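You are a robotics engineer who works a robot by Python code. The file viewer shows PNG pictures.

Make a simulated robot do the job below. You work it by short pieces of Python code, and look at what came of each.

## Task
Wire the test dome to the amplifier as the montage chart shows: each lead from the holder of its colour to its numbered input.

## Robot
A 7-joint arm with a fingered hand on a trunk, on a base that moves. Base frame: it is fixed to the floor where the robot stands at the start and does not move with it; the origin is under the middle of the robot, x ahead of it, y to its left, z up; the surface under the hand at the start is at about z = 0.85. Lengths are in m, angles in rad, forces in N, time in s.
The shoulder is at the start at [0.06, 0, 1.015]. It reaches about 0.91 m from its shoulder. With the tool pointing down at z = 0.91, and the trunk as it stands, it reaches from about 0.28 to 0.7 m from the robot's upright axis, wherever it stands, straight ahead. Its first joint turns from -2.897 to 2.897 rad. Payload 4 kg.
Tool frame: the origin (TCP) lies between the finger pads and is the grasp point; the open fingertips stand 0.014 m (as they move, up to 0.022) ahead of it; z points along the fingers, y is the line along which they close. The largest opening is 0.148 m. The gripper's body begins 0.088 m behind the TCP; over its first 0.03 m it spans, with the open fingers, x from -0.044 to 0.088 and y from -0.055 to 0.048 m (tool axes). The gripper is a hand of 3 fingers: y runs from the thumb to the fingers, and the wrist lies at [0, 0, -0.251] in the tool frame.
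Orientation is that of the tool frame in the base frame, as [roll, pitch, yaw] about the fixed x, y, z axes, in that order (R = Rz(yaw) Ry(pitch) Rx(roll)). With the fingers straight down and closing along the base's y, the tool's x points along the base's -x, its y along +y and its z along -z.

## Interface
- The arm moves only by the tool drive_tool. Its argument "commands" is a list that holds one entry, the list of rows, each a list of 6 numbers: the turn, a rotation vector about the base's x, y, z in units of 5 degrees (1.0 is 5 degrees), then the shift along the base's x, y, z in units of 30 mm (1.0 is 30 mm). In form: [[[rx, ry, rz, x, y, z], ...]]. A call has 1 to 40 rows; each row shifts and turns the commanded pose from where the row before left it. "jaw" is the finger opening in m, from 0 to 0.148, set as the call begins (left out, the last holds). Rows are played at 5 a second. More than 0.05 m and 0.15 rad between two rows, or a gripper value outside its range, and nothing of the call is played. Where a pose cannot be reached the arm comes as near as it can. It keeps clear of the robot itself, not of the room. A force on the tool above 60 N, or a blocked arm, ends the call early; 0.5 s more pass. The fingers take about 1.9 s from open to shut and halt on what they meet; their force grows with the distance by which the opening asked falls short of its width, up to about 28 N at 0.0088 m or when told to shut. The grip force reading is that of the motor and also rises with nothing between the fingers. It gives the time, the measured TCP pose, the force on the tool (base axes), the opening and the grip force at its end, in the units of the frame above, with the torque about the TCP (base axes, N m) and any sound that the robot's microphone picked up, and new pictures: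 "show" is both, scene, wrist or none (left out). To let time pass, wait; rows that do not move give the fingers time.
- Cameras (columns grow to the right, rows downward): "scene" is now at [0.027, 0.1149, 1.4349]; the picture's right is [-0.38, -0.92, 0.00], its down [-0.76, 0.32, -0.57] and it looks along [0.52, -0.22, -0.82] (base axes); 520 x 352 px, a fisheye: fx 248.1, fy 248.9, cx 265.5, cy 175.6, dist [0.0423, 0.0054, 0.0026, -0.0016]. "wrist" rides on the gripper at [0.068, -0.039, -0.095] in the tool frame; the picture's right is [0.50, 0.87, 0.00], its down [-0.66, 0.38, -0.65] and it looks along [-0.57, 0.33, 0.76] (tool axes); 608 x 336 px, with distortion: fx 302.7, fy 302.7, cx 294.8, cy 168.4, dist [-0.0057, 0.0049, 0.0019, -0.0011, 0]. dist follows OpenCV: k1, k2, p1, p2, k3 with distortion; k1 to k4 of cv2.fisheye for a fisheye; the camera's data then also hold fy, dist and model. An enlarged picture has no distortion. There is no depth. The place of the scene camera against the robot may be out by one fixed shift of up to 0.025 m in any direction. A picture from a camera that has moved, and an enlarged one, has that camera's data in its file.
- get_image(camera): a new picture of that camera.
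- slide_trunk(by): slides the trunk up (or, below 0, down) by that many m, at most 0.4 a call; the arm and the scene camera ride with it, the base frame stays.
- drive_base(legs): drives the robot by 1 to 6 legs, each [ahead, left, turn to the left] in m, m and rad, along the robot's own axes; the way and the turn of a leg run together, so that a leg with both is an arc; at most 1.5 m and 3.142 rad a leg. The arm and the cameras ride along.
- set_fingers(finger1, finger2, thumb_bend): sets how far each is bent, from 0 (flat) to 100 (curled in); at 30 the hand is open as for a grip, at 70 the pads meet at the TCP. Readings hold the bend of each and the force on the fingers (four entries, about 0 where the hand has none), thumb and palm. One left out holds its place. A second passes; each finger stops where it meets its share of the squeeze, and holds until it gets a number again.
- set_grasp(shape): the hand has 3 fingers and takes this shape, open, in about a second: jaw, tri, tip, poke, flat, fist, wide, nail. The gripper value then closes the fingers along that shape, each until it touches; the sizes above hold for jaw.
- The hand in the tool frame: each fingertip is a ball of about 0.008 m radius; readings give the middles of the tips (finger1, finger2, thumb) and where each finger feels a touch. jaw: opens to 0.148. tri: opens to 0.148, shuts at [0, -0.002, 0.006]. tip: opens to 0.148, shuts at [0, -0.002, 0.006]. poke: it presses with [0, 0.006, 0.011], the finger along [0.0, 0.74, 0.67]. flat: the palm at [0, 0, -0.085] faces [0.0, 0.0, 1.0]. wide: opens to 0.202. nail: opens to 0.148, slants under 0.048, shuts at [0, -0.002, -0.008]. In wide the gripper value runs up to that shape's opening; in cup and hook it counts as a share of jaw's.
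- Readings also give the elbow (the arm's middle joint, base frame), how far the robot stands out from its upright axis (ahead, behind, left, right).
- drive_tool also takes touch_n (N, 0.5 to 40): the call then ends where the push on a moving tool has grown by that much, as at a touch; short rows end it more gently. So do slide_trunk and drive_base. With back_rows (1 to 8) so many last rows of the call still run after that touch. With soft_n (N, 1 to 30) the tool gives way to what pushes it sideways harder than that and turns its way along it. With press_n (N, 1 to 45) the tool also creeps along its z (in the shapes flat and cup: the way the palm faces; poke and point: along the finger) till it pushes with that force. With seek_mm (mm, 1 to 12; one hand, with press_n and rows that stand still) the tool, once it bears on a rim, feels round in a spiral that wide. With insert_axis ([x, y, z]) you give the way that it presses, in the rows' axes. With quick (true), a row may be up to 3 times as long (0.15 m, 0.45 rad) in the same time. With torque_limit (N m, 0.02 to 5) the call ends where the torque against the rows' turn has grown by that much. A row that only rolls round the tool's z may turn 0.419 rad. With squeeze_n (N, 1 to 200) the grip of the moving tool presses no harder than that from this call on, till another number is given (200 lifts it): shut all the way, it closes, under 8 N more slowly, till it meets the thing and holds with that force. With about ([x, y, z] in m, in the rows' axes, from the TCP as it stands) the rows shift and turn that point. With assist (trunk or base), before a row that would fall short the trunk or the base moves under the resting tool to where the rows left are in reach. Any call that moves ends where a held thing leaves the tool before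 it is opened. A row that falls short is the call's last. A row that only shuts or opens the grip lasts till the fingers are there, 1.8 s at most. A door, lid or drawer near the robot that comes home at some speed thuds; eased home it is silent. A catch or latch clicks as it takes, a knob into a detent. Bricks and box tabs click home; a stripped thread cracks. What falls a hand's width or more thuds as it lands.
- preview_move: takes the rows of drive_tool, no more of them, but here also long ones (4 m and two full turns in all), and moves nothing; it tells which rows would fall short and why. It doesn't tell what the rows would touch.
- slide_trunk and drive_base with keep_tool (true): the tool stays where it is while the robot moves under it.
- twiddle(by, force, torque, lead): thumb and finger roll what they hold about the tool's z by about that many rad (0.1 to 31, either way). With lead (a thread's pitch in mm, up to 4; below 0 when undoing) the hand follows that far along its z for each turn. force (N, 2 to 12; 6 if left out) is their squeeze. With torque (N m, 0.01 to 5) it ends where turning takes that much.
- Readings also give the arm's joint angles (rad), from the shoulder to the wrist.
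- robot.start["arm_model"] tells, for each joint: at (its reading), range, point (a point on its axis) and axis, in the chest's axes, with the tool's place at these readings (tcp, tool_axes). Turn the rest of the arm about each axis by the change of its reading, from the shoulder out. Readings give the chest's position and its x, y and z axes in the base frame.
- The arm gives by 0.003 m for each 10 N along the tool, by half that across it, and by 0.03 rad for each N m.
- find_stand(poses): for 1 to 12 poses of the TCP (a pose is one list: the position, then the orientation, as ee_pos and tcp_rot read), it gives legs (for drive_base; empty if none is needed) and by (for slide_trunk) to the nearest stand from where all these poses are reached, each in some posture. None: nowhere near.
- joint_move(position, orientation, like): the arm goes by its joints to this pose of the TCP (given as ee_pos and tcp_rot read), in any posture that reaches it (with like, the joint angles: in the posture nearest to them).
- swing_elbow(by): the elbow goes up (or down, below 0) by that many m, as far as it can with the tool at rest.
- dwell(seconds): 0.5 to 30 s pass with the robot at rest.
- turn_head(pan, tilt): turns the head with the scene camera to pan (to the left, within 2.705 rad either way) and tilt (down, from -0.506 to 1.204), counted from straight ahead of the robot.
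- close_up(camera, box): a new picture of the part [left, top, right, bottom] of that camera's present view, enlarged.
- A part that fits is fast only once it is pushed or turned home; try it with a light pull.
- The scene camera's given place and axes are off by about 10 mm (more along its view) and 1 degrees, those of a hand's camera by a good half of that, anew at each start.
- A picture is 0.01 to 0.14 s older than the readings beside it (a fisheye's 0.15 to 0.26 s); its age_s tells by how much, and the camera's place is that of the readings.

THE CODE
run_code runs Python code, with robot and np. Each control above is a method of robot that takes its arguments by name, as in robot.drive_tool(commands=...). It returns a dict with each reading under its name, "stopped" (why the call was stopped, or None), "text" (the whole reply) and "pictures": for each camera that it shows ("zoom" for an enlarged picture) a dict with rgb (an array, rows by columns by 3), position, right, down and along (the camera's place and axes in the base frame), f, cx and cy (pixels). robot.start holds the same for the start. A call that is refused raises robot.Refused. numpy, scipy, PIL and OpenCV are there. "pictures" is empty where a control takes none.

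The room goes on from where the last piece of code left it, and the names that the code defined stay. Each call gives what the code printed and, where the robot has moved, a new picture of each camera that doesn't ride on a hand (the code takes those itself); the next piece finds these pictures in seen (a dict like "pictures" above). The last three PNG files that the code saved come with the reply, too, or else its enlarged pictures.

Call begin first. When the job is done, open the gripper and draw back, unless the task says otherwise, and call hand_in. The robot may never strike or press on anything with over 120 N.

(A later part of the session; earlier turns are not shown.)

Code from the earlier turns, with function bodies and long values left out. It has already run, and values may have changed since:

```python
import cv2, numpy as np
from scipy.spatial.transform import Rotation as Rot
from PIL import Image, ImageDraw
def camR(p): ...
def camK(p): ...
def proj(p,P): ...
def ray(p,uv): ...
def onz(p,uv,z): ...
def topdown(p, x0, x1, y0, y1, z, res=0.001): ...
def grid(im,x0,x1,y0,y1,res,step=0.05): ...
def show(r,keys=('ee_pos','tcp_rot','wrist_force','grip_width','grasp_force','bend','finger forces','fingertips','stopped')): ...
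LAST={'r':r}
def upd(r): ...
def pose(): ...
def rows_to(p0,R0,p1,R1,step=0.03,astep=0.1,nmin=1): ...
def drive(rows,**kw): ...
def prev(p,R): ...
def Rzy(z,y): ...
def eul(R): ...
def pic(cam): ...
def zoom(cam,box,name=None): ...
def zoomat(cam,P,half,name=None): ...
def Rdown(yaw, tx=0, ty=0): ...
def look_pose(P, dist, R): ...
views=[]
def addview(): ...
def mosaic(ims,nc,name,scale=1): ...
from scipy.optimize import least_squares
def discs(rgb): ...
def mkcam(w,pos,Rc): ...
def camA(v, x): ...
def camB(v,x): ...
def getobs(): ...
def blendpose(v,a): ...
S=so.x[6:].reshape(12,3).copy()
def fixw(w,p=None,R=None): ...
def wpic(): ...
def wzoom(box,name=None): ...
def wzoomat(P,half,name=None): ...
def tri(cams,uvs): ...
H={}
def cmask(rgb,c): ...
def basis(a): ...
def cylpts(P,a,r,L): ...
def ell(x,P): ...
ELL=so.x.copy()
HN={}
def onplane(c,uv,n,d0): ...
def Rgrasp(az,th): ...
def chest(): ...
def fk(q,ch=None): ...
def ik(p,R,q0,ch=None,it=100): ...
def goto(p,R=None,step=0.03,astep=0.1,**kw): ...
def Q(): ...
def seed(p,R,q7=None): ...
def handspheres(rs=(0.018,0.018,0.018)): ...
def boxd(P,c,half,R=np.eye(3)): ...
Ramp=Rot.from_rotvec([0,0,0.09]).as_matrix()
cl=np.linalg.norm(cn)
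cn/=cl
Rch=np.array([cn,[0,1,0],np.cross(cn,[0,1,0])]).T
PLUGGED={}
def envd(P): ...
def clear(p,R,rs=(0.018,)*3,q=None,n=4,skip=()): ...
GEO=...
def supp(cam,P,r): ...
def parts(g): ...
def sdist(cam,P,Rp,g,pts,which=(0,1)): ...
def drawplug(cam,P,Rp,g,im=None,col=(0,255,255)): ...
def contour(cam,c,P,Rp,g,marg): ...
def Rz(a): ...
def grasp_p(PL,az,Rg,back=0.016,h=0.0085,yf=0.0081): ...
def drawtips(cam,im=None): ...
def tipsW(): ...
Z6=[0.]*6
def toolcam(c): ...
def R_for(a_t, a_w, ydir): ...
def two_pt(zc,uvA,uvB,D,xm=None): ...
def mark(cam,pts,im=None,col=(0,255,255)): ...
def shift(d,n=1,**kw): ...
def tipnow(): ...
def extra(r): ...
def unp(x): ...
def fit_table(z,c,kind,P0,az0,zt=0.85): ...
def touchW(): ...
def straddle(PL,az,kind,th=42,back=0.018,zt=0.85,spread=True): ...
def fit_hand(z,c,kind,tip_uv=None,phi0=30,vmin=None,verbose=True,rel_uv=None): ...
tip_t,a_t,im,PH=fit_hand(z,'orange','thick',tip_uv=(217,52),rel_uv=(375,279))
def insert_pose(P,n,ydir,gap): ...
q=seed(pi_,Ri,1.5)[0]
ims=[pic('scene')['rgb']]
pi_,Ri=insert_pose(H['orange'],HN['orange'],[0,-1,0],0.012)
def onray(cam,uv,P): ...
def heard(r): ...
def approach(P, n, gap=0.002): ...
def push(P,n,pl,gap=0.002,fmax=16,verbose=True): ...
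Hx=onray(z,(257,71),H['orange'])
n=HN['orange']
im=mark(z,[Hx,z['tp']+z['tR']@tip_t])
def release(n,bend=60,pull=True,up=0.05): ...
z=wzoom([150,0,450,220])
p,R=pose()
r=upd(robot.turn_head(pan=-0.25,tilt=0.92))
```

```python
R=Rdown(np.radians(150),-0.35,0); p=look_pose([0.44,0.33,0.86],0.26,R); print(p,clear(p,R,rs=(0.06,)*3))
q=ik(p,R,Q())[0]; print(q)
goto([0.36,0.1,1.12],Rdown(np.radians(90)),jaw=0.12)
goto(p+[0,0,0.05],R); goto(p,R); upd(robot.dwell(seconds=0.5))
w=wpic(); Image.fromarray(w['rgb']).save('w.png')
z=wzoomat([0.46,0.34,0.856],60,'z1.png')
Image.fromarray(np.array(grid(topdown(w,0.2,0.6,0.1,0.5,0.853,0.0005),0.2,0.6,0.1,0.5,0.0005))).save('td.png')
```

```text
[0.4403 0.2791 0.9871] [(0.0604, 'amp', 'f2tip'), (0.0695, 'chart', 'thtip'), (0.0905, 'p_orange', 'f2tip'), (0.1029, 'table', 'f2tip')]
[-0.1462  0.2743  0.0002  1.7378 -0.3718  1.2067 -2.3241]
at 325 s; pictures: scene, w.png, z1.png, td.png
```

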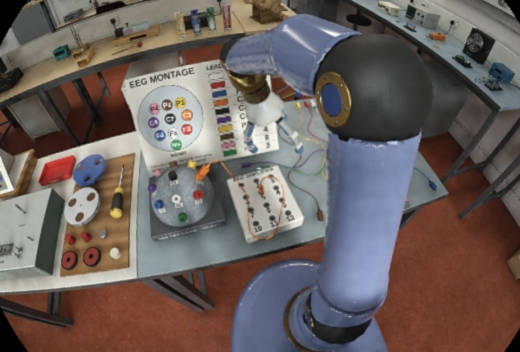

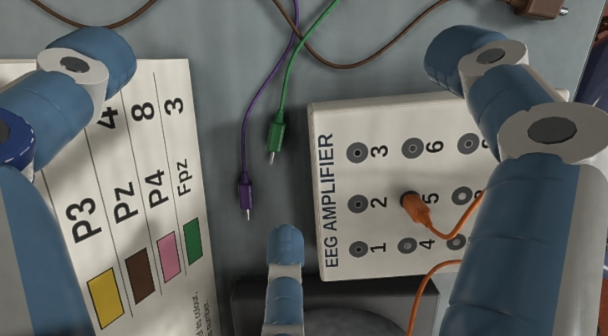

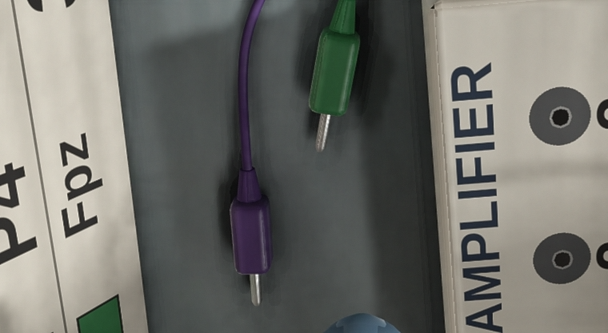

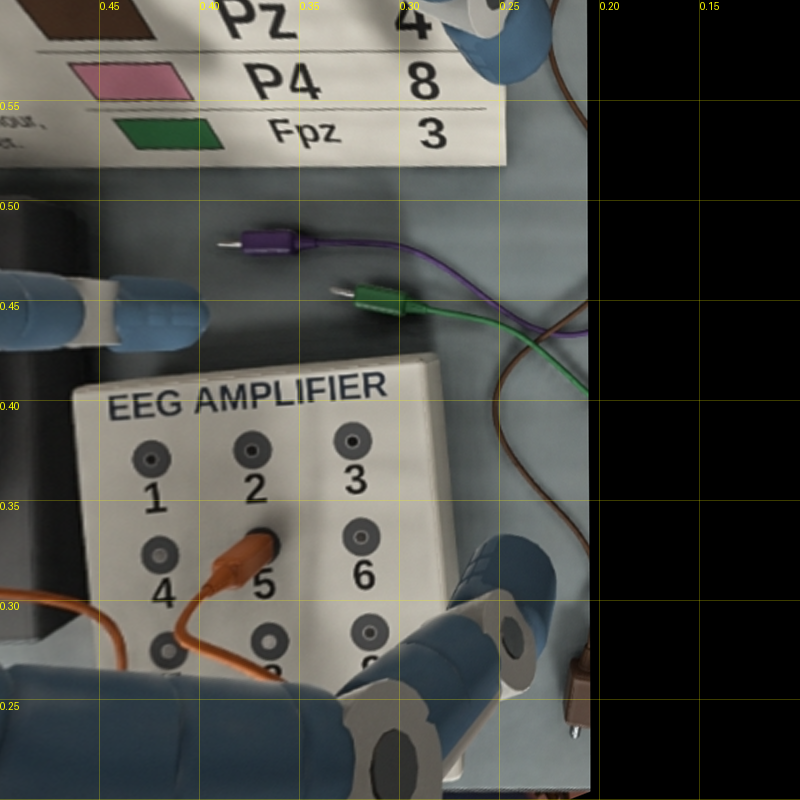

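```python
cr=onz(w,[(311,103),(322,282)],0.8947); print(cr,(cr-S.mean(0))@Ramp)
v=views[1]; c1=fixw(v['w'],v['p'],v['R']); cr2=onz(c1,[(187,91),(371,80)],0.8947); print(cr2,(cr2-S.mean(0))@Ramp)
PG,azG=fit_table(z,'green','thin',onz(z,(327,113),0.856)[0],np.radians(80))
PP,azP=fit_table(z,'purple','thin',onz(z,(253,273),0.856)[0],np.radians(90))
for nm,P_,a_ in (('green',PG,azG),('purple',PP,azP)):
  for dx,dy,da in ((0,0,0),(0.012,0,0),(0.012,-0.02,0),(0,-0.03,0),(-0.01,-0.07,-0.2)):
    for th in (0,30,42):
        Rg=Rgrasp(a_+da,np.radians(th)); pg=grasp_p(P_+[dx,dy,0],a_+da,Rg,back=0.018,h=0.009)
        print(nm,dx,dy,da,th,clear(pg,Rg,rs=(0.019,)*3,skip=('table',),n=2))
```

```text
[[0.4229 0.2746 0.8947]
 [0.4099 0.4282 0.8947]] [[ 0.0909 -0.0807 -0.    ]
 [ 0.0917  0.0734 -0.    ]]
[[0.2425 0.2682 0.8947]
 [0.2334 0.414  0.8947]] [[-0.0894 -0.071  -0.    ]
 [-0.0854  0.0751 -0.    ]]
fit green thin [0.4531 0.3208 1.3398] n 175 med 2.53
fit purple thin [0.4797 0.3762 1.5221] n 170 med 2.13
green 0 0 0 0 [(-0.0196, 'amp', 'f2dip'), (0.0091, 'chart', 'cam')]
green 0 0 0 30 [(-0.0218, 'amp', 'f2dip'), (0.0247, 'chart', 'f1dip')]
green 0 0 0 42 [(-0.0213, 'amp', 'f2dip'), (0.0222, 'chart', 'f1pip')]
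green 0.012 0 0 0 [(-0.0136, 'amp', 'f2m'), (-0.0015, 'chart', 'cam')]
green 0.012 0 0 30 [(-0.0118, 'amp', 'f2m'), (0.014, 'chart', 'f1dip')]
green 0.012 0 0 42 [(-0.0104, 'amp', 'f2dip'), (0.0116, 'chart', 'f1pip')]
green 0.012 -0.02 0 0 [(-0.0079, 'amp', 'f2dip'), (-0.0015, 'chart', 'cam')]
green 0.012 -0.02 0 30 [(-0.0019, 'amp', 'f2dip'), (0.014, 'chart', 'f1dip')]
green 0.012 -0.02 0 42 [(-0.0005, 'amp', 'f2d'), (0.0127, 'chart', 'f1dip')]
green 0 -0.03 0 0 [(-0.0003, 'amp', 'f2d'), (0.0091, 'chart', 'cam')]
green 0 -0.03 0 30 [(0.0017, 'amp', 'f2tip'), (0.0247, 'chart', 'f1dip')]
green 0 -0.03 0 42 [(0.0015, 'amp', 'f2tip'), (0.0235, 'chart', 'f1dip')]
green -0.01 -0.07 -0.2 0 [(0.0167, 'amp', 'thdip'), (0.0169, 'chart', 'cam')]
green -0.01 -0.07 -0.2 30 [(0.0194, 'amp', 'thdip'), (0.0498, 'chart', 'f1d')]
green -0.01 -0.07 -0.2 42 [(0.0239, 'amp', 'thdip'), (0.05, 'chart', 'f1d')]
purple 0 0 0 0 [(-0.011, 'chart', 'cam'), (0.0028, 'amp', 'f2pip')]
purple 0 0 0 30 [(-0.0086, 'chart', 'f1pip'), (-0.005, 'amp', 'f2pip')]
purple 0 0 0 42 [(-0.0124, 'chart', 'f1pip'), (-0.0058, 'amp', 'f2pip')]
purple 0.012 0 0 0 [(-0.0216, 'chart', 'cam'), (0.0127, 'amp', 'f2pip')]
purple 0.012 0 0 30 [(-0.0168, 'chart', 'f1pip'), (0.0069, 'amp', 'f2pip')]
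purple 0.012 0 0 42 [(-0.0158, 'chart', 'cam'), (0.0061, 'amp', 'f2pip')]
purple 0.012 -0.02 0 0 [(-0.0216, 'chart', 'cam'), (0.0111, 'amp', 'f2pip')]
purple 0.012 -0.02 0 30 [(-0.0168, 'chart', 'f1pip'), (0.0051, 'amp', 'f2pip')]
purple 0.012 -0.02 0 42 [(-0.0158, 'chart', 'cam'), (0.0043, 'amp', 'f2pip')]
purple 0 -0.03 0 0 [(-0.011, 'chart', 'cam'), (0.001, 'amp', 'f2pip')]
purple 0 -0.03 0 30 [(-0.0086, 'chart', 'f1pip'), (-0.0077, 'amp', 'f2pip')]
purple 0 -0.03 0 42 [(-0.0124, 'chart', 'f1pip'), (-0.0085, 'amp', 'f2pip')]
purple -0.01 -0.07 -0.2 0 [(-0.0111, 'amp', 'f2m'), (-0.0058, 'chart', 'cam')]
purple -0.01 -0.07 -0.2 30 [(-0.0055, 'amp', 'f2dip'), (0.0105, 'chart', 'f1dip')]
purple -0.01 -0.07 -0.2 42 [(-0.0047, 'amp', 'f2dip'), (0.0092, 'chart', 'f1dip')]
at 325 s; pictures: none, as the robot has not moved
```

```python
AMPC=S.mean(0)+Ramp@np.array([0.0,-0.001,-0.0225])
def envd(P):
    D={'table':boxd(P,np.array([0.475,0.75,0.83]),np.array([0.285,1.0,0.02])),
       'amp':boxd(P,AMPC,np.array([0.092,0.077,0.0225]),Ramp),
       'dome':np.linalg.norm(P-ELL[:3],axis=1)-0.087,
       'domebase':boxd(P,np.array([0.392,0.557,0.865]),np.array([0.105,0.1,0.017])),
       'chart':boxd(P,np.array([0.52,0.46,0.85])+cn*cl/2,np.array([cl/2,0.216,0.004]),Rch)}
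    for c in H: D['h_'+c]=np.linalg.norm(P-(H[c]-0.007*HN[c]),axis=1)-0.0115
    for k,(P0,a,rad) in PLUGGED.items():
        t=np.clip((P-P0)@a,0.005,0.021); D[k]=np.linalg.norm(P-P0-t[:,None]*a,axis=1)-rad
    return D
p,R=pose(); goto(p+[0,-0.03,0.08])
Rg=Rgrasp(-np.pi/2,np.radians(35)); pg=grasp_p(np.array([0.46,-0.15,0.857]),-np.pi/2,Rg)
goto([0.45,0.05,1.05],Rdown(np.radians(90)),jaw=0.07)
goto(pg+[0,0.01,0.07],Rg); upd(robot.dwell(seconds=0.5)); print(Q())
w=wpic(); Image.fromarray(w['rgb']).save('w.png')
z=wzoomat([0.465,-0.13,0.857],60,'z1.png')
```

```text
[ 0.414  0.642 -0.234  1.426 -0.517  0.798 -1.836]
at 331 s; pictures: scene, w.png, z1.png
```

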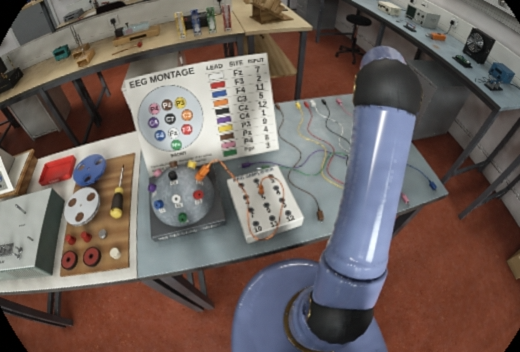

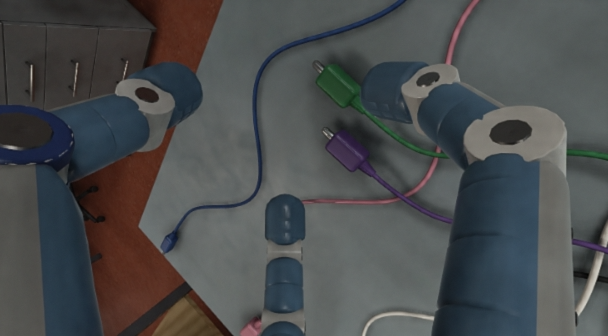

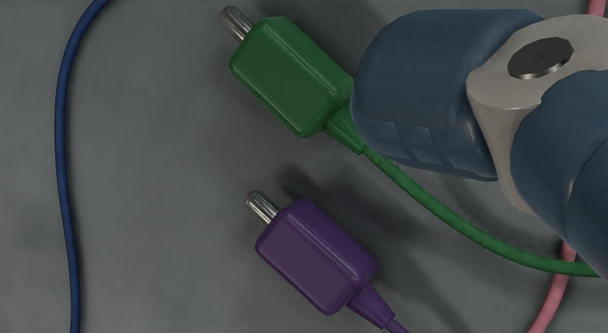

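```python
PL,az=fit_table(z,'green','thick',onz(z,(255,40),0.8575)[0],-np.pi/2)
PL2,az2=fit_table(z,'purple','thick',onz(z,(280,222),0.8575)[0],-np.pi/2)
im0=drawplug(z,PL2,Rz(az2),GEO['thick'],drawplug(z,PL,Rz(az),GEO['thick']))
def spread(W,upto=0.056):
    js=np.arange(W+0.02,upto+0.001,0.007)
    for j in js:
        r=drive([[0,0,0,0,0,0.0007/0.03 if max(LAST['r']['finger forces'][:2])>2.5 else 0]],jaw=float(j))
    print('spread',r['finger forces'],touchW())
    shift([0,0,0.02],3)
def straddle(PL,az,kind,th=42,back=0.018,zt=0.85,tries=2):
    W=GEO[kind]['W']; Rg=Rgrasp(az,np.radians(th)); yf=(W/2+0.008)*0.577
    pg=grasp_p(PL,az,Rg,back=back,h=0.009+zt-0.85,yf=yf)
    for k in range(tries):
        goto(pg+[0,0,0.022],Rg,jaw=W+0.014,step=0.015)
        c=wpic(); e=pg+[0,0,0.022]-c['tp']
        r=shift(np.r_[e[:2]*0.7,0],1)
        r=shift([0,0,e[2]-0.0215],11,touch_n=2.5); print(tipsW()[:2].ravel(),r['finger forces'],touchW())
        if tipsW()[:2,2].mean()<zt+0.0115: break
        t=r.get('touch') or [None]*3
        outer=[x for x in t[:2] if x is not None and abs(x[0])>W/2+0.012]
        if not r['stopped'] or not outer or k==tries-1: print('NOT DOWN'); return False
        spread(W)
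    r=drive([Z6],jaw=W+0.008,squeeze_n=10)
    r=shift([0,0,-0.0025],3,touch_n=2.0); print(tipsW()[:2].ravel(),r['finger forces'],touchW())
    return tipsW()[:2,2].mean()<zt+0.0115
ok=straddle(PL,az,'thick',th=25,back=0.012)
z1=wzoom([175,60,415,235])
mosaic([im0,drawplug(z1,PL,Rz(az),GEO['thick'])],2,'z1.png')
```

```text
fit green thick [ 0.4505 -0.1572 -1.5902] n 180 med 1.14
fit purple thick [ 0.4795 -0.1269 -1.5667] n 226 med 2.57
STOPPED stopped in row 11: the force on the tool changed by as much as was asked; the commanded pose now lies on the row's line, as far along as the tool got
[ 0.4309 -0.1433  0.8628  0.4697 -0.1449  0.8618] [0.0, 0.2, 0.1, 0.0, 0.0, 0.0] None
NOT DOWN
at 336 s; pictures: scene, z1.png
```

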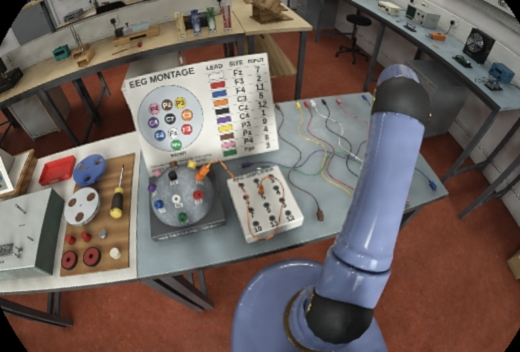

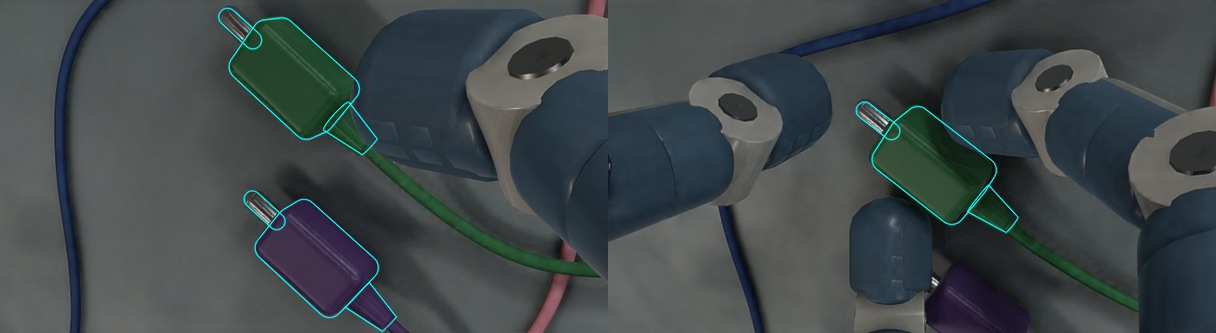

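```python
r=drive([Z6],jaw=0.023); r=shift([0,0,-0.003],3,touch_n=2.0); print(tipsW()[:2].ravel(),touchW())
r=upd(robot.set_fingers(finger1=72,finger2=72)); print(r['finger forces'],touchW())
r=shift([0,0,0.012],3); print(r['finger forces'],r.get('touch'))
sc=[]
for pan,tilt in ((-0.25,0.92),(0.5,1.0),(0.1,0.6),(-0.8,1.15),(-0.25,0.92)):
    upd(robot.turn_head(pan=pan,tilt=tilt)); robot.dwell(seconds=0.5)
    zz=zoomat('scene',S.mean(0),45); sc.append(zz)
def discs2(rgb):
    small=cv2.resize(rgb,None,fx=0.5,fy=0.5,interpolation=cv2.INTER_AREA); d=discs(small)
    return d*2+0.5 if len(d) else d
so_=[]
for i,c in enumerate(sc):
    d=discs2(c['rgb']); pr=proj(c,S)
    if len(d)<3: print(i,len(d)); continue
    best=max(((np.sum(np.linalg.norm(pr[:,None]+(d[b]-pr[a])-d[None],axis=2).min(1)<8)-0.03*np.linalg.norm(d[b]-pr[a]),a,b) for a in range(12) for b in range(len(d))))
    off=d[best[2]]-pr[best[1]]; D=np.linalg.norm(pr[:,None]+off-d[None],axis=2); ks=[k for k in range(12) if D[k].min()<10]
    so_+=[(i,k,d[D[k].argmin()]) for k in ks]; print(i,len(d),ks,off)
def fixs(c,x=None):
    x=XS if x is None else x; Rc=camR(c)
    return mkcam(c,c['position']+Rc@x[:3]+x[6:9],Rc@Rot.from_rotvec(x[3:6]).as_matrix())
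def res(x):
    cs=[fixs(c,x) for c in sc]
    return np.r_[np.concatenate([proj(cs[i],S[k])[0]-uv for i,k,uv in so_])/2,x[:3]/0.008,x[3:6]/0.015,x[6:9]/0.012]
so=least_squares(res,np.zeros(9),x_scale=0.001); XS=so.x; print(XS,np.sqrt(np.mean(so.fun**2)))
def szoomat(P,half,name=None): return fixs(zoomat('scene',P,half,name))
zs=szoomat([0.44,0.28,0.86],45)
Image.fromarray(mark(zs,list(S[:3])+[PG,PP])).save('z1.png')
```

```text
[ 0.4337 -0.144   0.8599  0.4678 -0.1447  0.8604] None
[2.3, 2.3, 0.0, 0.0, 0.0, 0.1] [[0.4422, -0.1469, 0.861], [0.4578, -0.1477, 0.8606], None]
[2.3, 2.3, 0.0, 0.1, 0.0, 0.1] [[0.0079, 0.0066, 0.0069], [-0.0074, 0.0065, 0.007], None]
0 7 [1, 5, 7, 9, 10, 11] [ 0.2175 13.1482]
1 7 [1, 5, 7, 9, 10, 11] [-2.4636  7.9269]
2 7 [1, 5, 7, 9, 10, 11] [2.1862 6.2454]
3 6 [5, 7, 9, 10, 11] [ 1.1926 15.3838]
4 7 [1, 5, 7, 9, 10, 11] [ 0.2848 13.3355]
[-0.0022 -0.0079 -0.0046 -0.0024  0.0046  0.0072  0.0084 -0.0008 -0.011 ] 0.226605487452485
at 349 s; pictures: scene, z1.png
```

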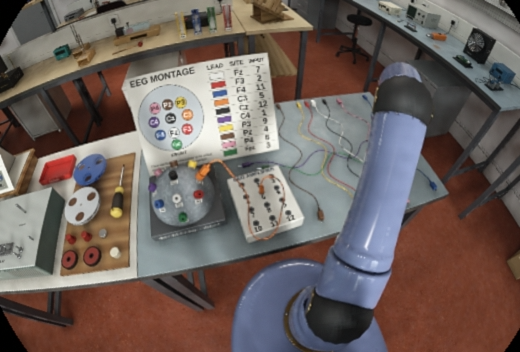

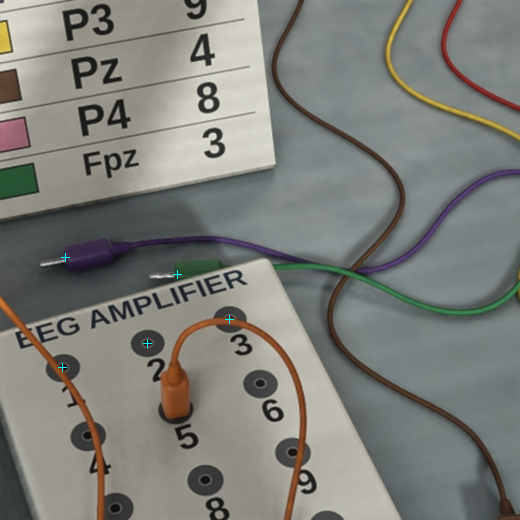

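```python
ims=[]
p,R=pose()
for tgt in ([0.42,-0.19,0.93],[0.39,-0.22,0.98],[0.37,-0.235,1.02]):
    r=goto(tgt,R,step=0.012); print(r['finger forces'][:2],r['wrist_force'])
    zs=szoomat([0.42,0.24,0.86],45); ims.append(zs['rgb'])
mosaic(ims,3,'z1.png',0.8)
```

```text
[2.4, 2.3] [1.6, 0.4, -0.6]
[2.2, 2.3] [-0.5, 0.5, 0.1]
[2.3, 2.3] [-0.3, 0.4, 0.5]
at 354 s; pictures: scene, z1.png
```

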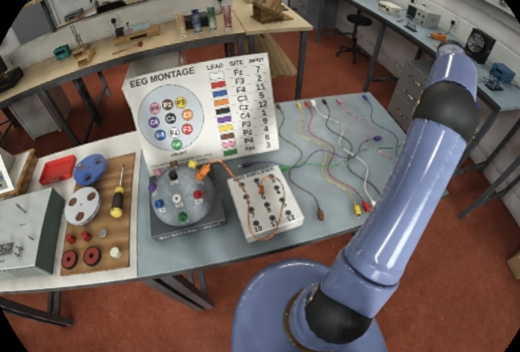

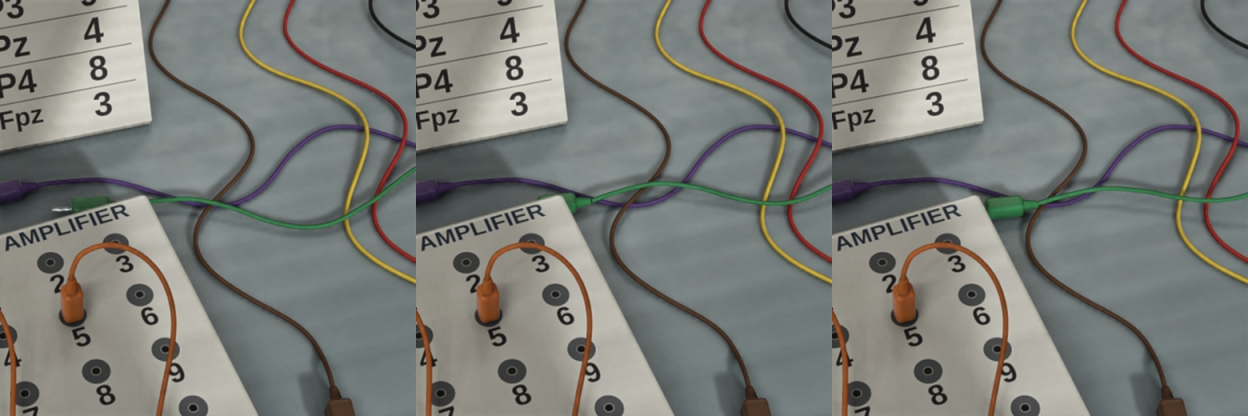

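```python
ims=[]
for tgt in ([0.31,-0.24,1.04],[0.29,-0.25,1.07],[0.28,-0.255,1.09]):
    r=goto(tgt,R,step=0.012); print(r['finger forces'][:2],r['wrist_force'])
    zs=szoomat([0.42,0.24,0.86],45); ims.append(zs['rgb'])
mosaic(ims,3,'z1.png',0.8)
```

```text
[2.3, 2.3] [0.6, -0.7, -0.1]
[2.2, 2.4] [-0.1, 0.8, 0.4]
[2.3, 2.4] [0.5, 0.2, -0.3]
at 358 s; pictures: scene, z1.png
```

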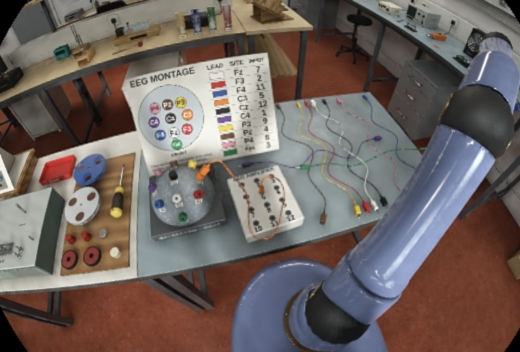

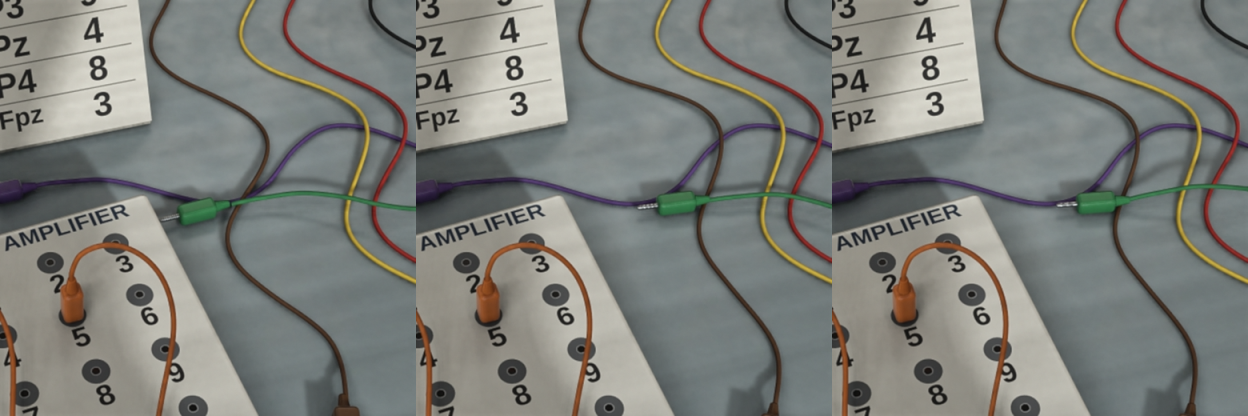

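```python
Rg=Rgrasp(np.radians(-97),np.radians(25)); pg=grasp_p(np.array([0.385,-0.21,0.8575]),np.radians(-97),Rg,back=0.012,h=0.0105)
goto([0.35,-0.21,0.98],Rg,step=0.015); goto(pg+[0,0,0.015],Rg,step=0.012)
r=shift([0,0,-0.016],8,touch_n=2.5); print(tipsW()[:2].ravel())
drive([Z6],jaw=0.032); shift([0,0,0.04],4)
z=wzoom([150,0,450,220])
p,R=pose(); goto(p+[0,0.03,0.1],jaw=0.06)
zs=szoomat([0.42,0.22,0.86],30)
Pf=onz(zs,(0,0),0.856)
Image.fromarray(z['rgb']).save('z1.png'); Image.fromarray(zs['rgb']).save('z2.png')
```

```text
STOPPED stopped in row 8: the force on the tool changed by as much as was asked; the commanded pose now lies on the row's line, as far along as the tool got
[ 0.373  -0.1988  0.8597  0.401  -0.203   0.8603]
at 370 s; pictures: scene, z1.png, z2.png
```

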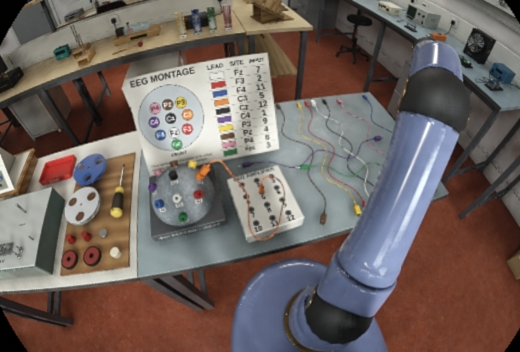

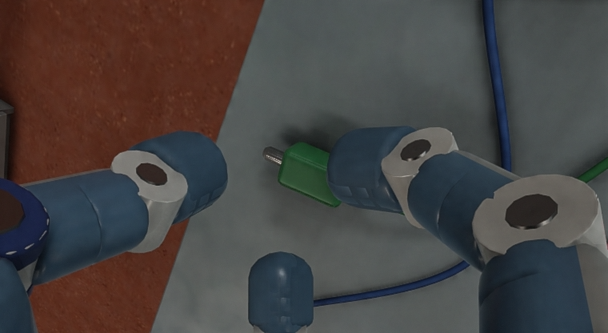

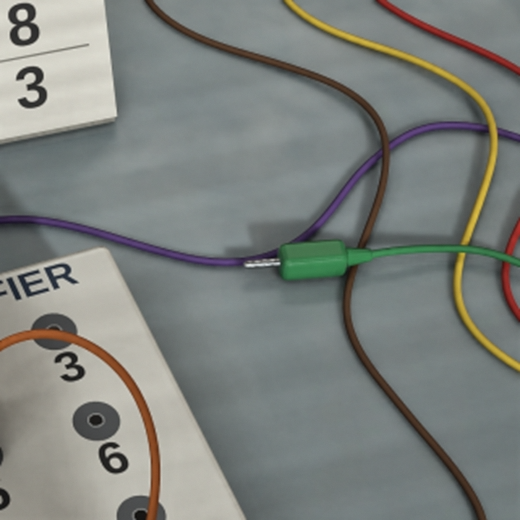

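```python
E={}
def from_scene(zs,uvf,uvr,kind):
    A,B=onz(zs,[uvf,uvr],0.85+GEO[kind]['T']/2); return A,np.arctan2(*(A-B)[1::-1])
PL,az=from_scene(zs,(281,262),(372,256),'thin'); print(PL,np.degrees(az))
def yaw_now():
    p,R=pose(); # heading of tool y once the tool is stood upright
    z=R[:,2]; ax=np.cross(z,[0,0,-1]); s=np.linalg.norm(ax)
    R2=R if s<1e-6 else Rot.from_rotvec(ax/s*np.arctan2(s,-z[2])).as_matrix()@R
    return np.arctan2(R2[1,1],R2[0,1])
def travel(p1,R1,zh=1.08,q7=None,**kw):
    # up, upright, turn the way that suits joint 7, across, down
    p0,R0=pose(); qg=seed(np.array(p1),R1,q7)[0]
    z=R1[:,2]; ax=np.cross(z,[0,0,-1]); s=np.linalg.norm(ax)
    Ru=R1 if s<1e-6 else Rot.from_rotvec(ax/s*np.arctan2(s,-z[2])).as_matrix()@R1
    y1=np.arctan2(Ru[1,1],Ru[0,1]); y0=yaw_now(); cp=chest()[0]+[0.06,0,0]
    a0=np.r_[(p0-0.12*R0[:,2])[:2],max(zh,p0[2])]; a1=np.r_[(np.array(p1)-0.12*z)[:2],max(zh,p1[2])]
    if p0[2]<zh-0.03: goto([p0[0],p0[1],(p0[2]+zh)/2],R0,**kw)
    goto(a0,Rdown(y0),**kw)
    q=Q(); d0=np.arctan2(*(a0-cp)[1::-1]); d1=np.arctan2(*(a1-cp)[1::-1])
    rel0=(y0-d0+np.pi)%(2*np.pi)-np.pi
    if abs(rel0+q[6])>np.pi: rel0-=2*np.pi*np.sign(rel0+q[6])
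    rel1=(y1-d1+np.pi)%(2*np.pi)-np.pi
    if q7 is not None and abs(rel1+q7)>np.pi: rel1-=2*np.pi*np.sign(rel1+q7)
    dy=(rel1+d1)-(rel0+d0); n=max(1,int(np.ceil(abs(dy)/1.2)))
    for k in range(1,n+1): goto(a0+(a1-a0)*k/n,Rdown(y0+dy*k/n),astep=0.13)
    if a1[2]>p1[2]+0.06: goto(np.r_[np.array(p1)[:2]*0.8+a1[:2]*0.2,(a1[2]+p1[2])/2+0.01],R1)
    r=goto(p1,R1); print('q',Q(),'elbow',r['elbow'])
def hover(PL,az,kind,c,th=42,q7=None,h=0.055):
    Rg=Rgrasp(az,np.radians(th)); pg=grasp_p(PL,az,Rg,back=0.018,h=0.009)
    print(clear(pg,Rg,rs=(0.02,)*3,q=seed(pg,Rg,q7)[0],skip=('table',),n=2))
    a=np.array([np.cos(az),np.sin(az),0]); side=np.cross(a,[0,0,1])
    travel(pg+[0,0,h]-0.02*a+0.012*side,Rg,q7=q7,jaw=0.06); upd(robot.dwell(seconds=0.5))
    z=wzoomat(PL-0.012*a,55)
    P,A=fit_table(z,c,kind,PL,az)
    Image.fromarray(drawplug(z,P,Rz(A),GEO[kind])).save('z1.png')
    return P,A,z
PL,az,z=hover(PL,az,'thin','green')
```

```text
[0.4269 0.2079 0.8559] 80.03601306957933
[(0.0553, 'amp', 'thdip'), (0.0879, 'chart', 'f1tip')]
q [ 0.457  0.588 -0.26   1.644  0.763  1.44   0.728] elbow [0.1998, 0.1983, 1.2755]
fit green thin [0.4268 0.2098 1.4128] n 246 med 1.58
at 382 s; pictures: scene, z1.png
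```

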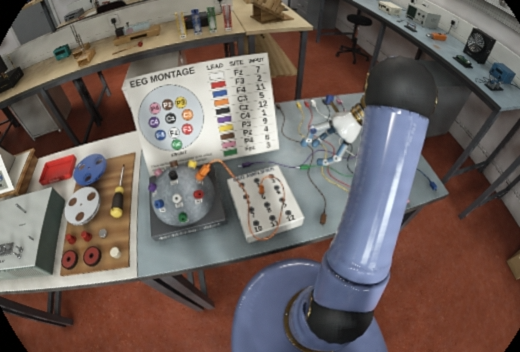

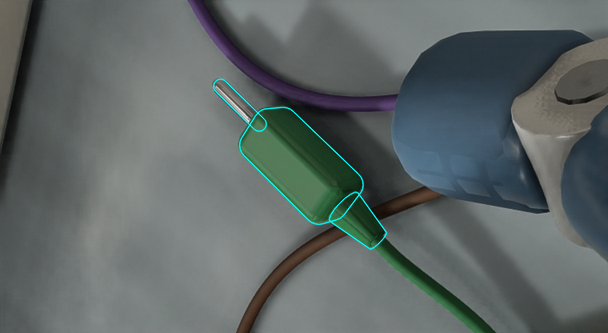

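```python
def pinch(lift=0.02):
    r=upd(robot.set_fingers(finger1=72,finger2=72)); print('pinch',r['finger forces'][:2],touchW())
    r=shift([0,0,lift],5); print('lift',r['finger forces'][:2],r.get('touch'))
    if min(r['finger forces'][:2])<0.5: print('LOST'); return False
    za=wzoom([205,70,385,200])
    r=drive([Z6]*3,jaw=0.0,squeeze_n=10); r=upd(robot.dwell(seconds=3)); print('closed',r['finger forces'],r['fingertips'],r.get('touch'))
    zb=wzoom([205,70,385,200]); mosaic([za['rgb'],zb['rgb']],2,'z2.png')
    return True
ok=straddle(PL,az,'thin',back=0.018,tries=1)
z1=wzoom([175,60,415,235]); Image.fromarray(drawplug(z1,PL,Rz(az),GEO['thin'])).save('z1.png')
if ok: pinch()
```

```text
STOPPED stopped in row 11: the force on the tool changed by as much as was asked; the commanded pose now lies on the row's line, as far along as the tool got
[0.4431 0.1877 0.8614 0.4075 0.1931 0.8607] [0.1, 0.1, 0.1, 0.0, 0.0, 0.0] None
STOPPED stopped in row 3: the force on the tool changed by as much as was asked; the commanded pose now lies on the row's line, as far along as the tool got
[0.4395 0.1903 0.8606 0.408  0.1946 0.8598] [0.0, 0.0, 0.0, 0.0, 0.0, 0.0] None
pinch [2.2, 2.3] [[0.4306, 0.1946, 0.8613], [0.4187, 0.1964, 0.8608], None]
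lift [2.5, 2.4] [[0.0059, 0.0072, 0.007], [-0.0057, 0.0058, 0.0065], None]
closed [11.6, 11.8, 0.0, 0.0, 3.5, 0.0] [[0.0109, 0.0041, 0.0059], [-0.0108, 0.0046, 0.0064], [0.0001, -0.0045, 0.0037]] [[0.0066, 0.0045, 0.0059], [-0.0058, 0.0037, 0.0055], [-0.0005, 0.0009, 0.0065]]
at 396 s; pictures: scene, z1.png, z2.png
```

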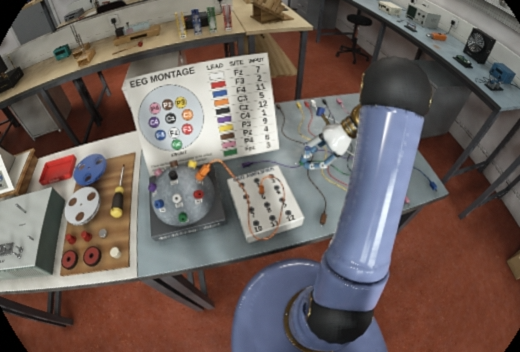

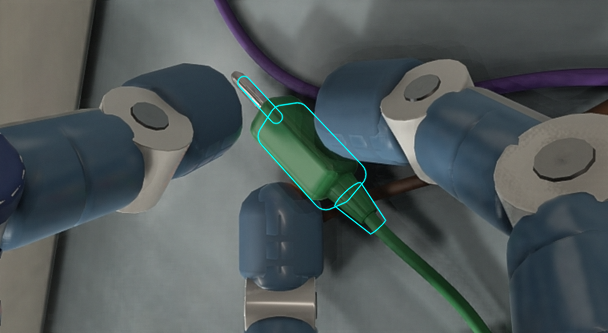

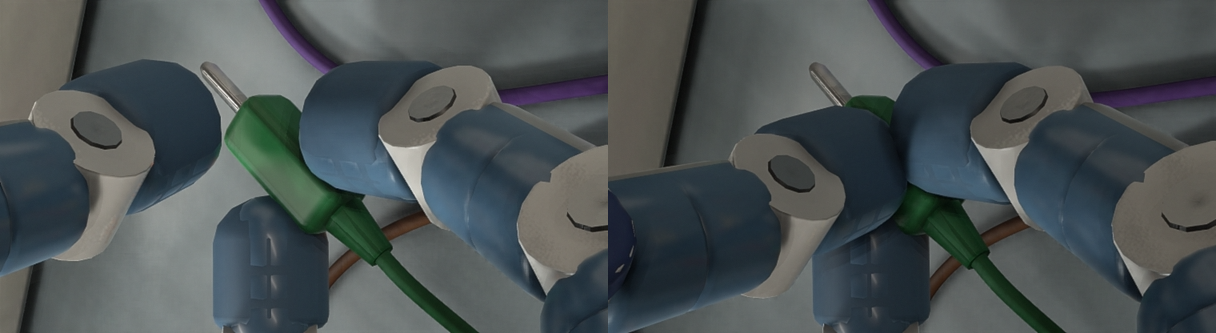

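```python
p,R=pose(); goto(p+[0,0,0.06],step=0.015)
r=goto([0.40,0.25,1.0],Rdown(np.radians(-100)),step=0.015,astep=0.08); r=upd(robot.dwell(seconds=2)); print(r['finger forces'])
z=wzoom([225,90,365,190]); Image.fromarray(z['rgb']).save('z1.png')
```

```text
[12.1, 12.5, 0.0, 0.0, 2.8, 0.1]
at 402 s; pictures: scene, z1.png
```

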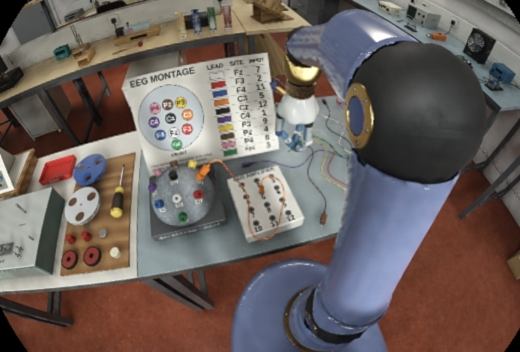

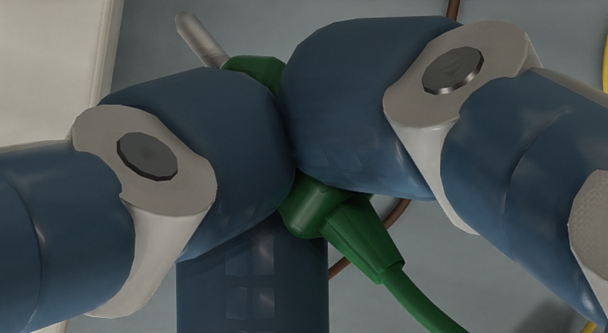

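```python
tip_t,a_t,im,PH=fit_hand(z,'green','thin',tip_uv=(187,22),rel_uv=(390,271),phi0=40)
Image.fromarray(im).save('z1.png')
def rank(P,n,pl,angs=range(-180,180,30),skip=(),show_=True):
    out=[]
    for A in angs:
        yd=np.array([np.cos(np.radians(A)),np.sin(np.radians(A)),0])
        yd=Rot.align_vectors([n],[[0,0,1]])[0].apply(yd)
        pi_,Ri=insert_pose(P,n,yd,-pl); q,e,_=seed(pi_,Ri)
        rs=[np.hypot(*t[:2]) for t in LAST['r']['fingertips']]
        cl_=[c for c in clear(pi_,Ri,rs=rs,q=q,n=5,skip=skip)]
        if show_: print(A,'ik %.3f'%e,'q',np.round(q,1),[(c[0],c[1],c[2]) for c in cl_[:3]])
rank(S[2],np.array([0,0,1.]),0.014,angs=range(-180,30,30))
```

```text
in hand: back 0.0205 side -0.0005 off 0.0056 phi 41.2 yaw -0.5 roll 4.9 n 106 med 0.81 extra [-2.7 -0.3  1.3 -0.4  2.1  1.6  1.2] tip [-0.0011 -0.0137  0.0359] a [-0.0086 -0.6582  0.7528]
-180 ik 0.003 q [ 0.1  0.8  0.3  1.3 -0.1  1.8 -3. ] [(0.0029, 'amp', 'thdip'), (0.0076, 'chart', 'wrist'), (0.0371, 'p_orange', 'f2d')]
-150 ik 0.000 q [-0.2  0.7 -0.   1.4 -0.2  1.7  2.9] [(0.0021, 'amp', 'thdip'), (0.0224, 'chart', 'cam'), (0.0252, 'p_orange', 'f2dip')]
-120 ik 0.000 q [-0.3  0.6 -0.   1.6 -0.5  1.5  2.6] [(0.0019, 'amp', 'thdip'), (0.0176, 'p_orange', 'f2dip'), (0.036, 'e_orange', 'palm')]
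-90 ik 0.000 q [-0.5  0.4 -0.   2.  -0.7  1.2  2.4] [(0.0019, 'amp', 'thdip'), (0.0161, 'e_orange', 'palm'), (0.0201, 'p_orange', 'f2dip')]
-60 ik 0.000 q [-0.5  0.2 -0.   2.3 -1.   0.9  2.3] [(-0.0078, 'e_orange', 'cam'), (0.0013, 'p_orange', 'thm'), (0.0019, 'amp', 'thdip')]
-30 ik 0.000 q [-0.4 -0.  -0.   2.6 -1.4  0.6  2.1] [(-0.0071, 'p_orange', 'thm'), (0.0019, 'amp', 'thdip'), (0.0439, 'h_red', 'cam')]
0 ik 0.082 q [-0.1 -0.2 -0.1  2.6  0.3 -0.1 -0.2] [(0.0019, 'amp', 'thdip'), (0.0187, 'p_orange', 'thdip'), (0.0466, 'table', 'thdip')]
at 402 s; pictures: z1.png
```

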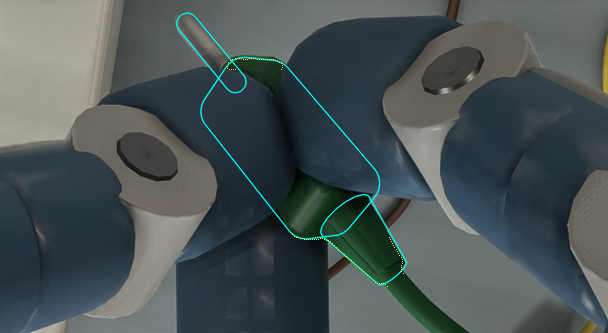

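```python
UP=np.array([0,0,1.])
def ydir(A,n): return Rot.align_vectors([n],[[0,0,1]])[0].apply([np.cos(np.radians(A)),np.sin(np.radians(A)),0])
def hover_in(P,n,A,kind,gaps=(0.06,0.025,0.008),up=0.0):
    for k,gp in enumerate(gaps):
        pi_,Ri=insert_pose(P,n,ydir(A,n),gp)
        r=goto(pi_+[0,0,up*(k==0)],Ri,step=0.015 if k==0 else 0.007,astep=0.08,**({} if k==0 else dict(touch_n=4)))
        if r['stopped']: break
    r=upd(robot.dwell(seconds=0.5)); print('q',Q(),'F',r['mean force'],r['finger forces'])
    z=wzoom([215,65,365,195]); tp=z['tp']; tR=z['tR']
    Image.fromarray(mark(z,[P],drawplug(z,tp+tR@PH[0],tR@PH[1],GEO[kind]))).save('z1.png')
    print('pred',proj(z,P))
    return z
z=hover_in(S[2],UP,-120,'thin')
```

```text
q [-0.485  0.553 -0.201  1.634 -0.379  1.503  2.503] F [0.22, 0.17, 0.06] [12.2, 12.4, 0.0, 0.1, 2.4, 0.1]
pred [[201.0831  50.5511]]
at 408 s; pictures: scene, z1.png
```

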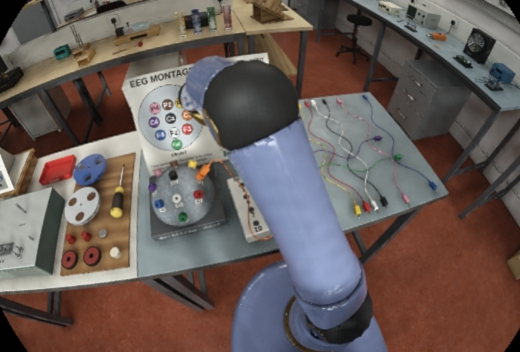

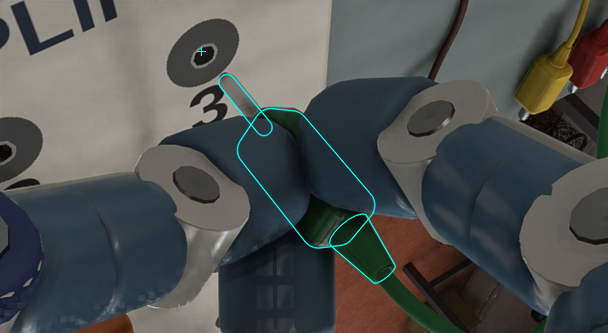

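```python
def insert(z,uv,P,n,kind,rel=True,**kw):
    Px=onray(z,uv,P) if uv is not None else P
    d=Px+0.002*n-(z['tp']+z['tR']@tip_t); print('corr',Px-P)
    shift(d,max(1,int(np.linalg.norm(d)/0.003)))
    ok=push(Px,n,GEO[kind]['pl'])
    za=wzoom([215,65,365,195])
    if ok and rel: release(n,**kw)
    zb=wzoom([150,0,450,220]); mosaic([za['rgb'],zb['rgb']],2,'z1.png')
    return ok
ok=insert(z,(204,54),S[2],UP,'thin')
if ok: PLUGGED['p_green']=(S[2],UP,0.008)
```

```text
corr [-0.0005 -0.0002  0.0007]
-0.5/1.7:-0.6,0.6 1.0/3.7:-0.2,0.4 2.5/4.0:0.7,0.5 4.0/4.1:0.8,0.4 5.5/5.0:2.2,0.1 7.0/7.5:2.5,0.5 8.5/8.7:2.2,0.6 10.0/9.9:3.8,0.3 11.5/10.2:5.5,1.0 13.0/10.5:5.5,0.5 14.5/14.0:6.5,0.5 16.0/15.0:5.9,0.4 17.5/16.2:6.1,0.7 ['heard: snap']
F [-0.12  0.71  6.06] fingers [14.0, 14.3, 0.0, 0.1, 2.1, 0.1]
pull [5.9, 2.3, 1.3, -2.3]
after [-1.2, 0.0, -0.1] [0.0, 0.0, 0.0, 0.0, 0.0, 0.1] []
at 426 s; pictures: scene, z1.png
```

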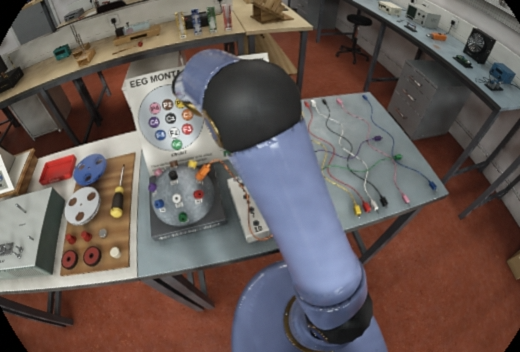

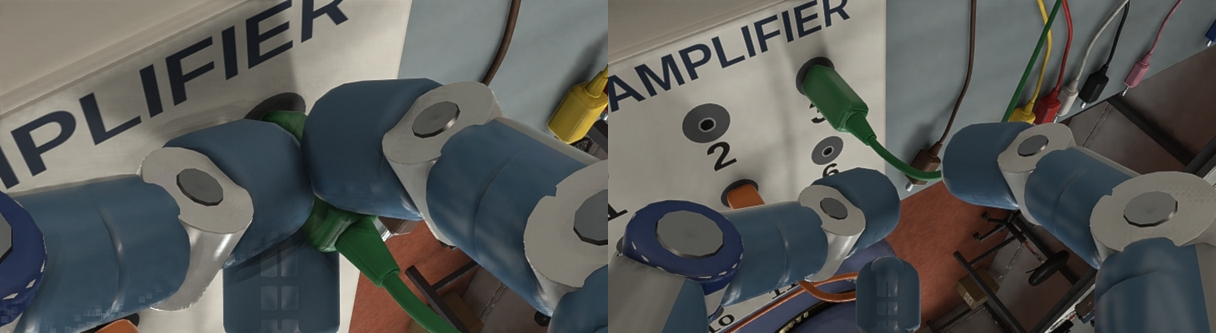

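```python
def overview(name='td.png',park=True):
    if park:
        p,R=pose()
        if p[2]<1.06: r=goto(p+[0,0,1.07-p[2]],touch_n=5,step=0.02)
        travel(np.array([0.27,-0.13,1.2]),Rdown(np.radians(-40)),zh=1.12)
    upd(robot.turn_head(pan=-0.35,tilt=0.95))
    tiles=[szoomat(P,hf) for P,hf in (([0.33,0.37,0.88],75),([0.36,0.05,0.85],62),([0.62,0.05,0.85],62))]
    mosaic([t['rgb'] for t in tiles],3,name)
    return tiles
ov=overview()
```

```text
goto err [ 0.0042  0.0156 -0.004 ] 0.037768275602971774 ['out of reach, approached as far as the arm can: row 10 (row 10: joint 6 at its end (1 is at the shoulder); short by 0.016 m and 0.035 rad)']
goto err [ 0.0034  0.0085 -0.0006] 0.02680334994112614 ['out of reach, approached as far as the arm can: row 1 (row 1: joint 6 at its end (1 is at the shoulder); short by 0.01 m and 0.017 rad)']
q [ 1.025  0.593  0.031  0.518 -0.021  2.007 -0.293] elbow [0.1227, 0.1171, 1.2727]
at 440 s; pictures: scene, td.png
```

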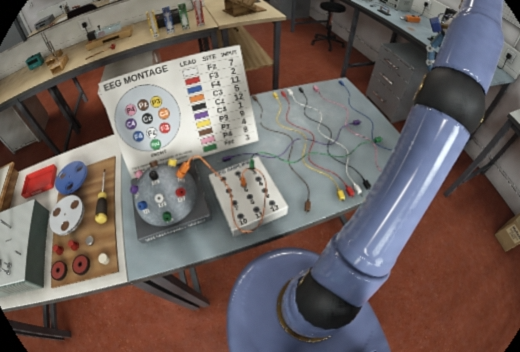

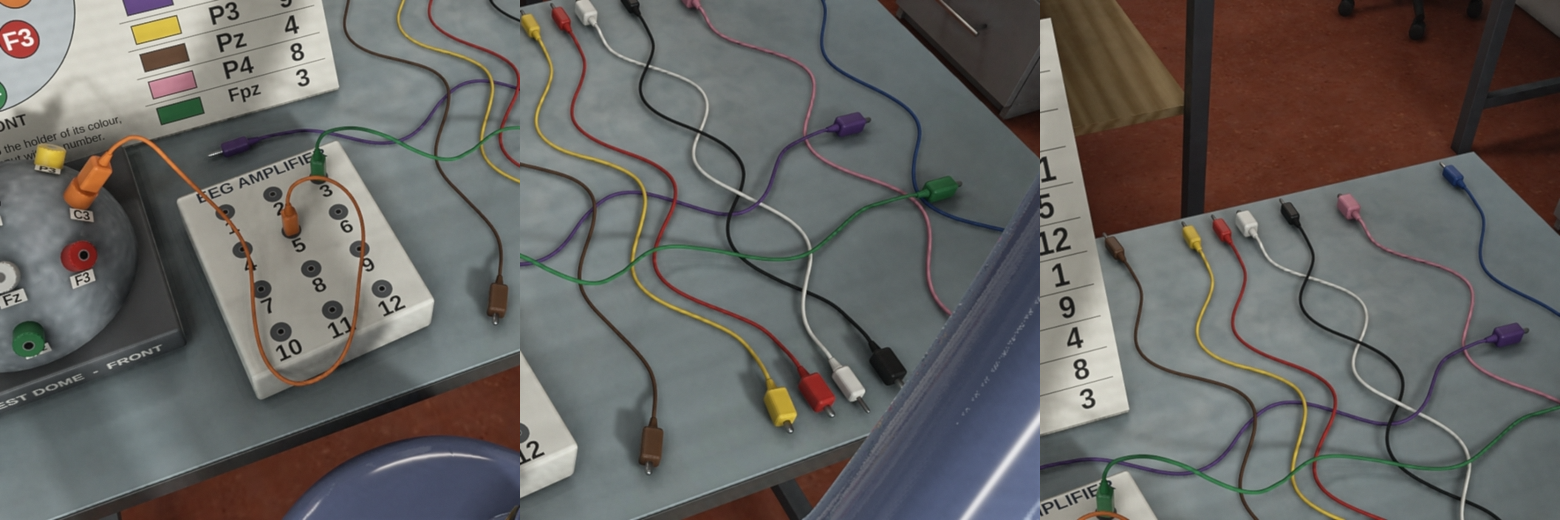

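```python
PL,az=from_scene(ov[1],(1346-1040+560-520+520-520+0,0),(0,0),'thick') if False else from_scene(ov[1],(864-520,121),(826-520,130),'thick'); print(PL,np.degrees(az))
goto([0.35,0.0,1.15],Rdown(np.radians(0)))
r=upd(robot.drive_base(legs=[[0,-0.17,0]])); print(r['robot x, y, heading'],r['stopped'])
PL,az,z=hover(PL,az,'thick','purple',th=25)
ok=straddle(PL,az,'thick',th=25,back=0.013)
if ok:
    r=upd(robot.set_fingers(finger1=72,finger2=72)); print(r['finger forces'],touchW())
    r=shift([0,0,0.012],3); print(r['finger forces'],r.get('touch'))
    upd(robot.turn_head(pan=0.0,tilt=0.95))
    ims=[]; p,R=pose()
    for d in (0.06,0.11):
        r=goto(p+[-0.1*d,-d,0.1*d],R,step=0.01); print(r['finger forces'][:2],r['wrist_force'])
        zs=szoomat([0.44,0.2,0.86],60); ims.append(zs['rgb'])
    mosaic(ims,2,'z2.png')
```

```text
[ 0.479  -0.1275  0.8575] -92.80891842796713
[-0.0481, 0.1348, 0.0] None
[(0.224, 'chart', 'wrist'), (0.2883, 'amp', 'forearm')]
q [ 0.581  0.518  0.436  1.658 -0.749  1.068 -1.332] elbow [0.1813, 0.0374, 1.2906]
fit purple thick [ 0.4812 -0.1242 -1.5979] n 260 med 2.10
STOPPED stopped in row 11: the force on the tool changed by as much as was asked; the commanded pose now lies on the row's line, as far along as the tool got
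[ 0.4612 -0.1098  0.8592  0.4998 -0.1116  0.8591] [0.4, 0.5, 0.0, 0.1, 0.1, 0.0] [[0.4643, -0.1118, 0.8492], [0.4961, -0.1127, 0.8492], None]
STOPPED stopped in row 3: the force on the tool changed by as much as was asked; the commanded pose now lies on the row's line, as far along as the tool got
[ 0.4629 -0.1118  0.8597  0.4961 -0.1129  0.861 ] [0.3, 0.7, 0.0, 0.0, 0.1, 0.1] [None, [0.4924, -0.1138, 0.8508], None]
[3.2, 2.1, 0.0, 0.0, 0.0, 0.1] [[0.4729, -0.1153, 0.8575], [0.4889, -0.1146, 0.8594], None]
[2.1, 2.1, 0.0, 0.0, 0.0, 0.1] [[0.0048, 0.0088, 0.0069], [-0.0103, 0.0081, 0.0071], None]
[2.2, 2.1] [0.1, 0.3, -0.5]
[2.2, 2.0] [0.0, -0.2, 0.0]
at 465 s; pictures: scene, z1.png, z2.png
```

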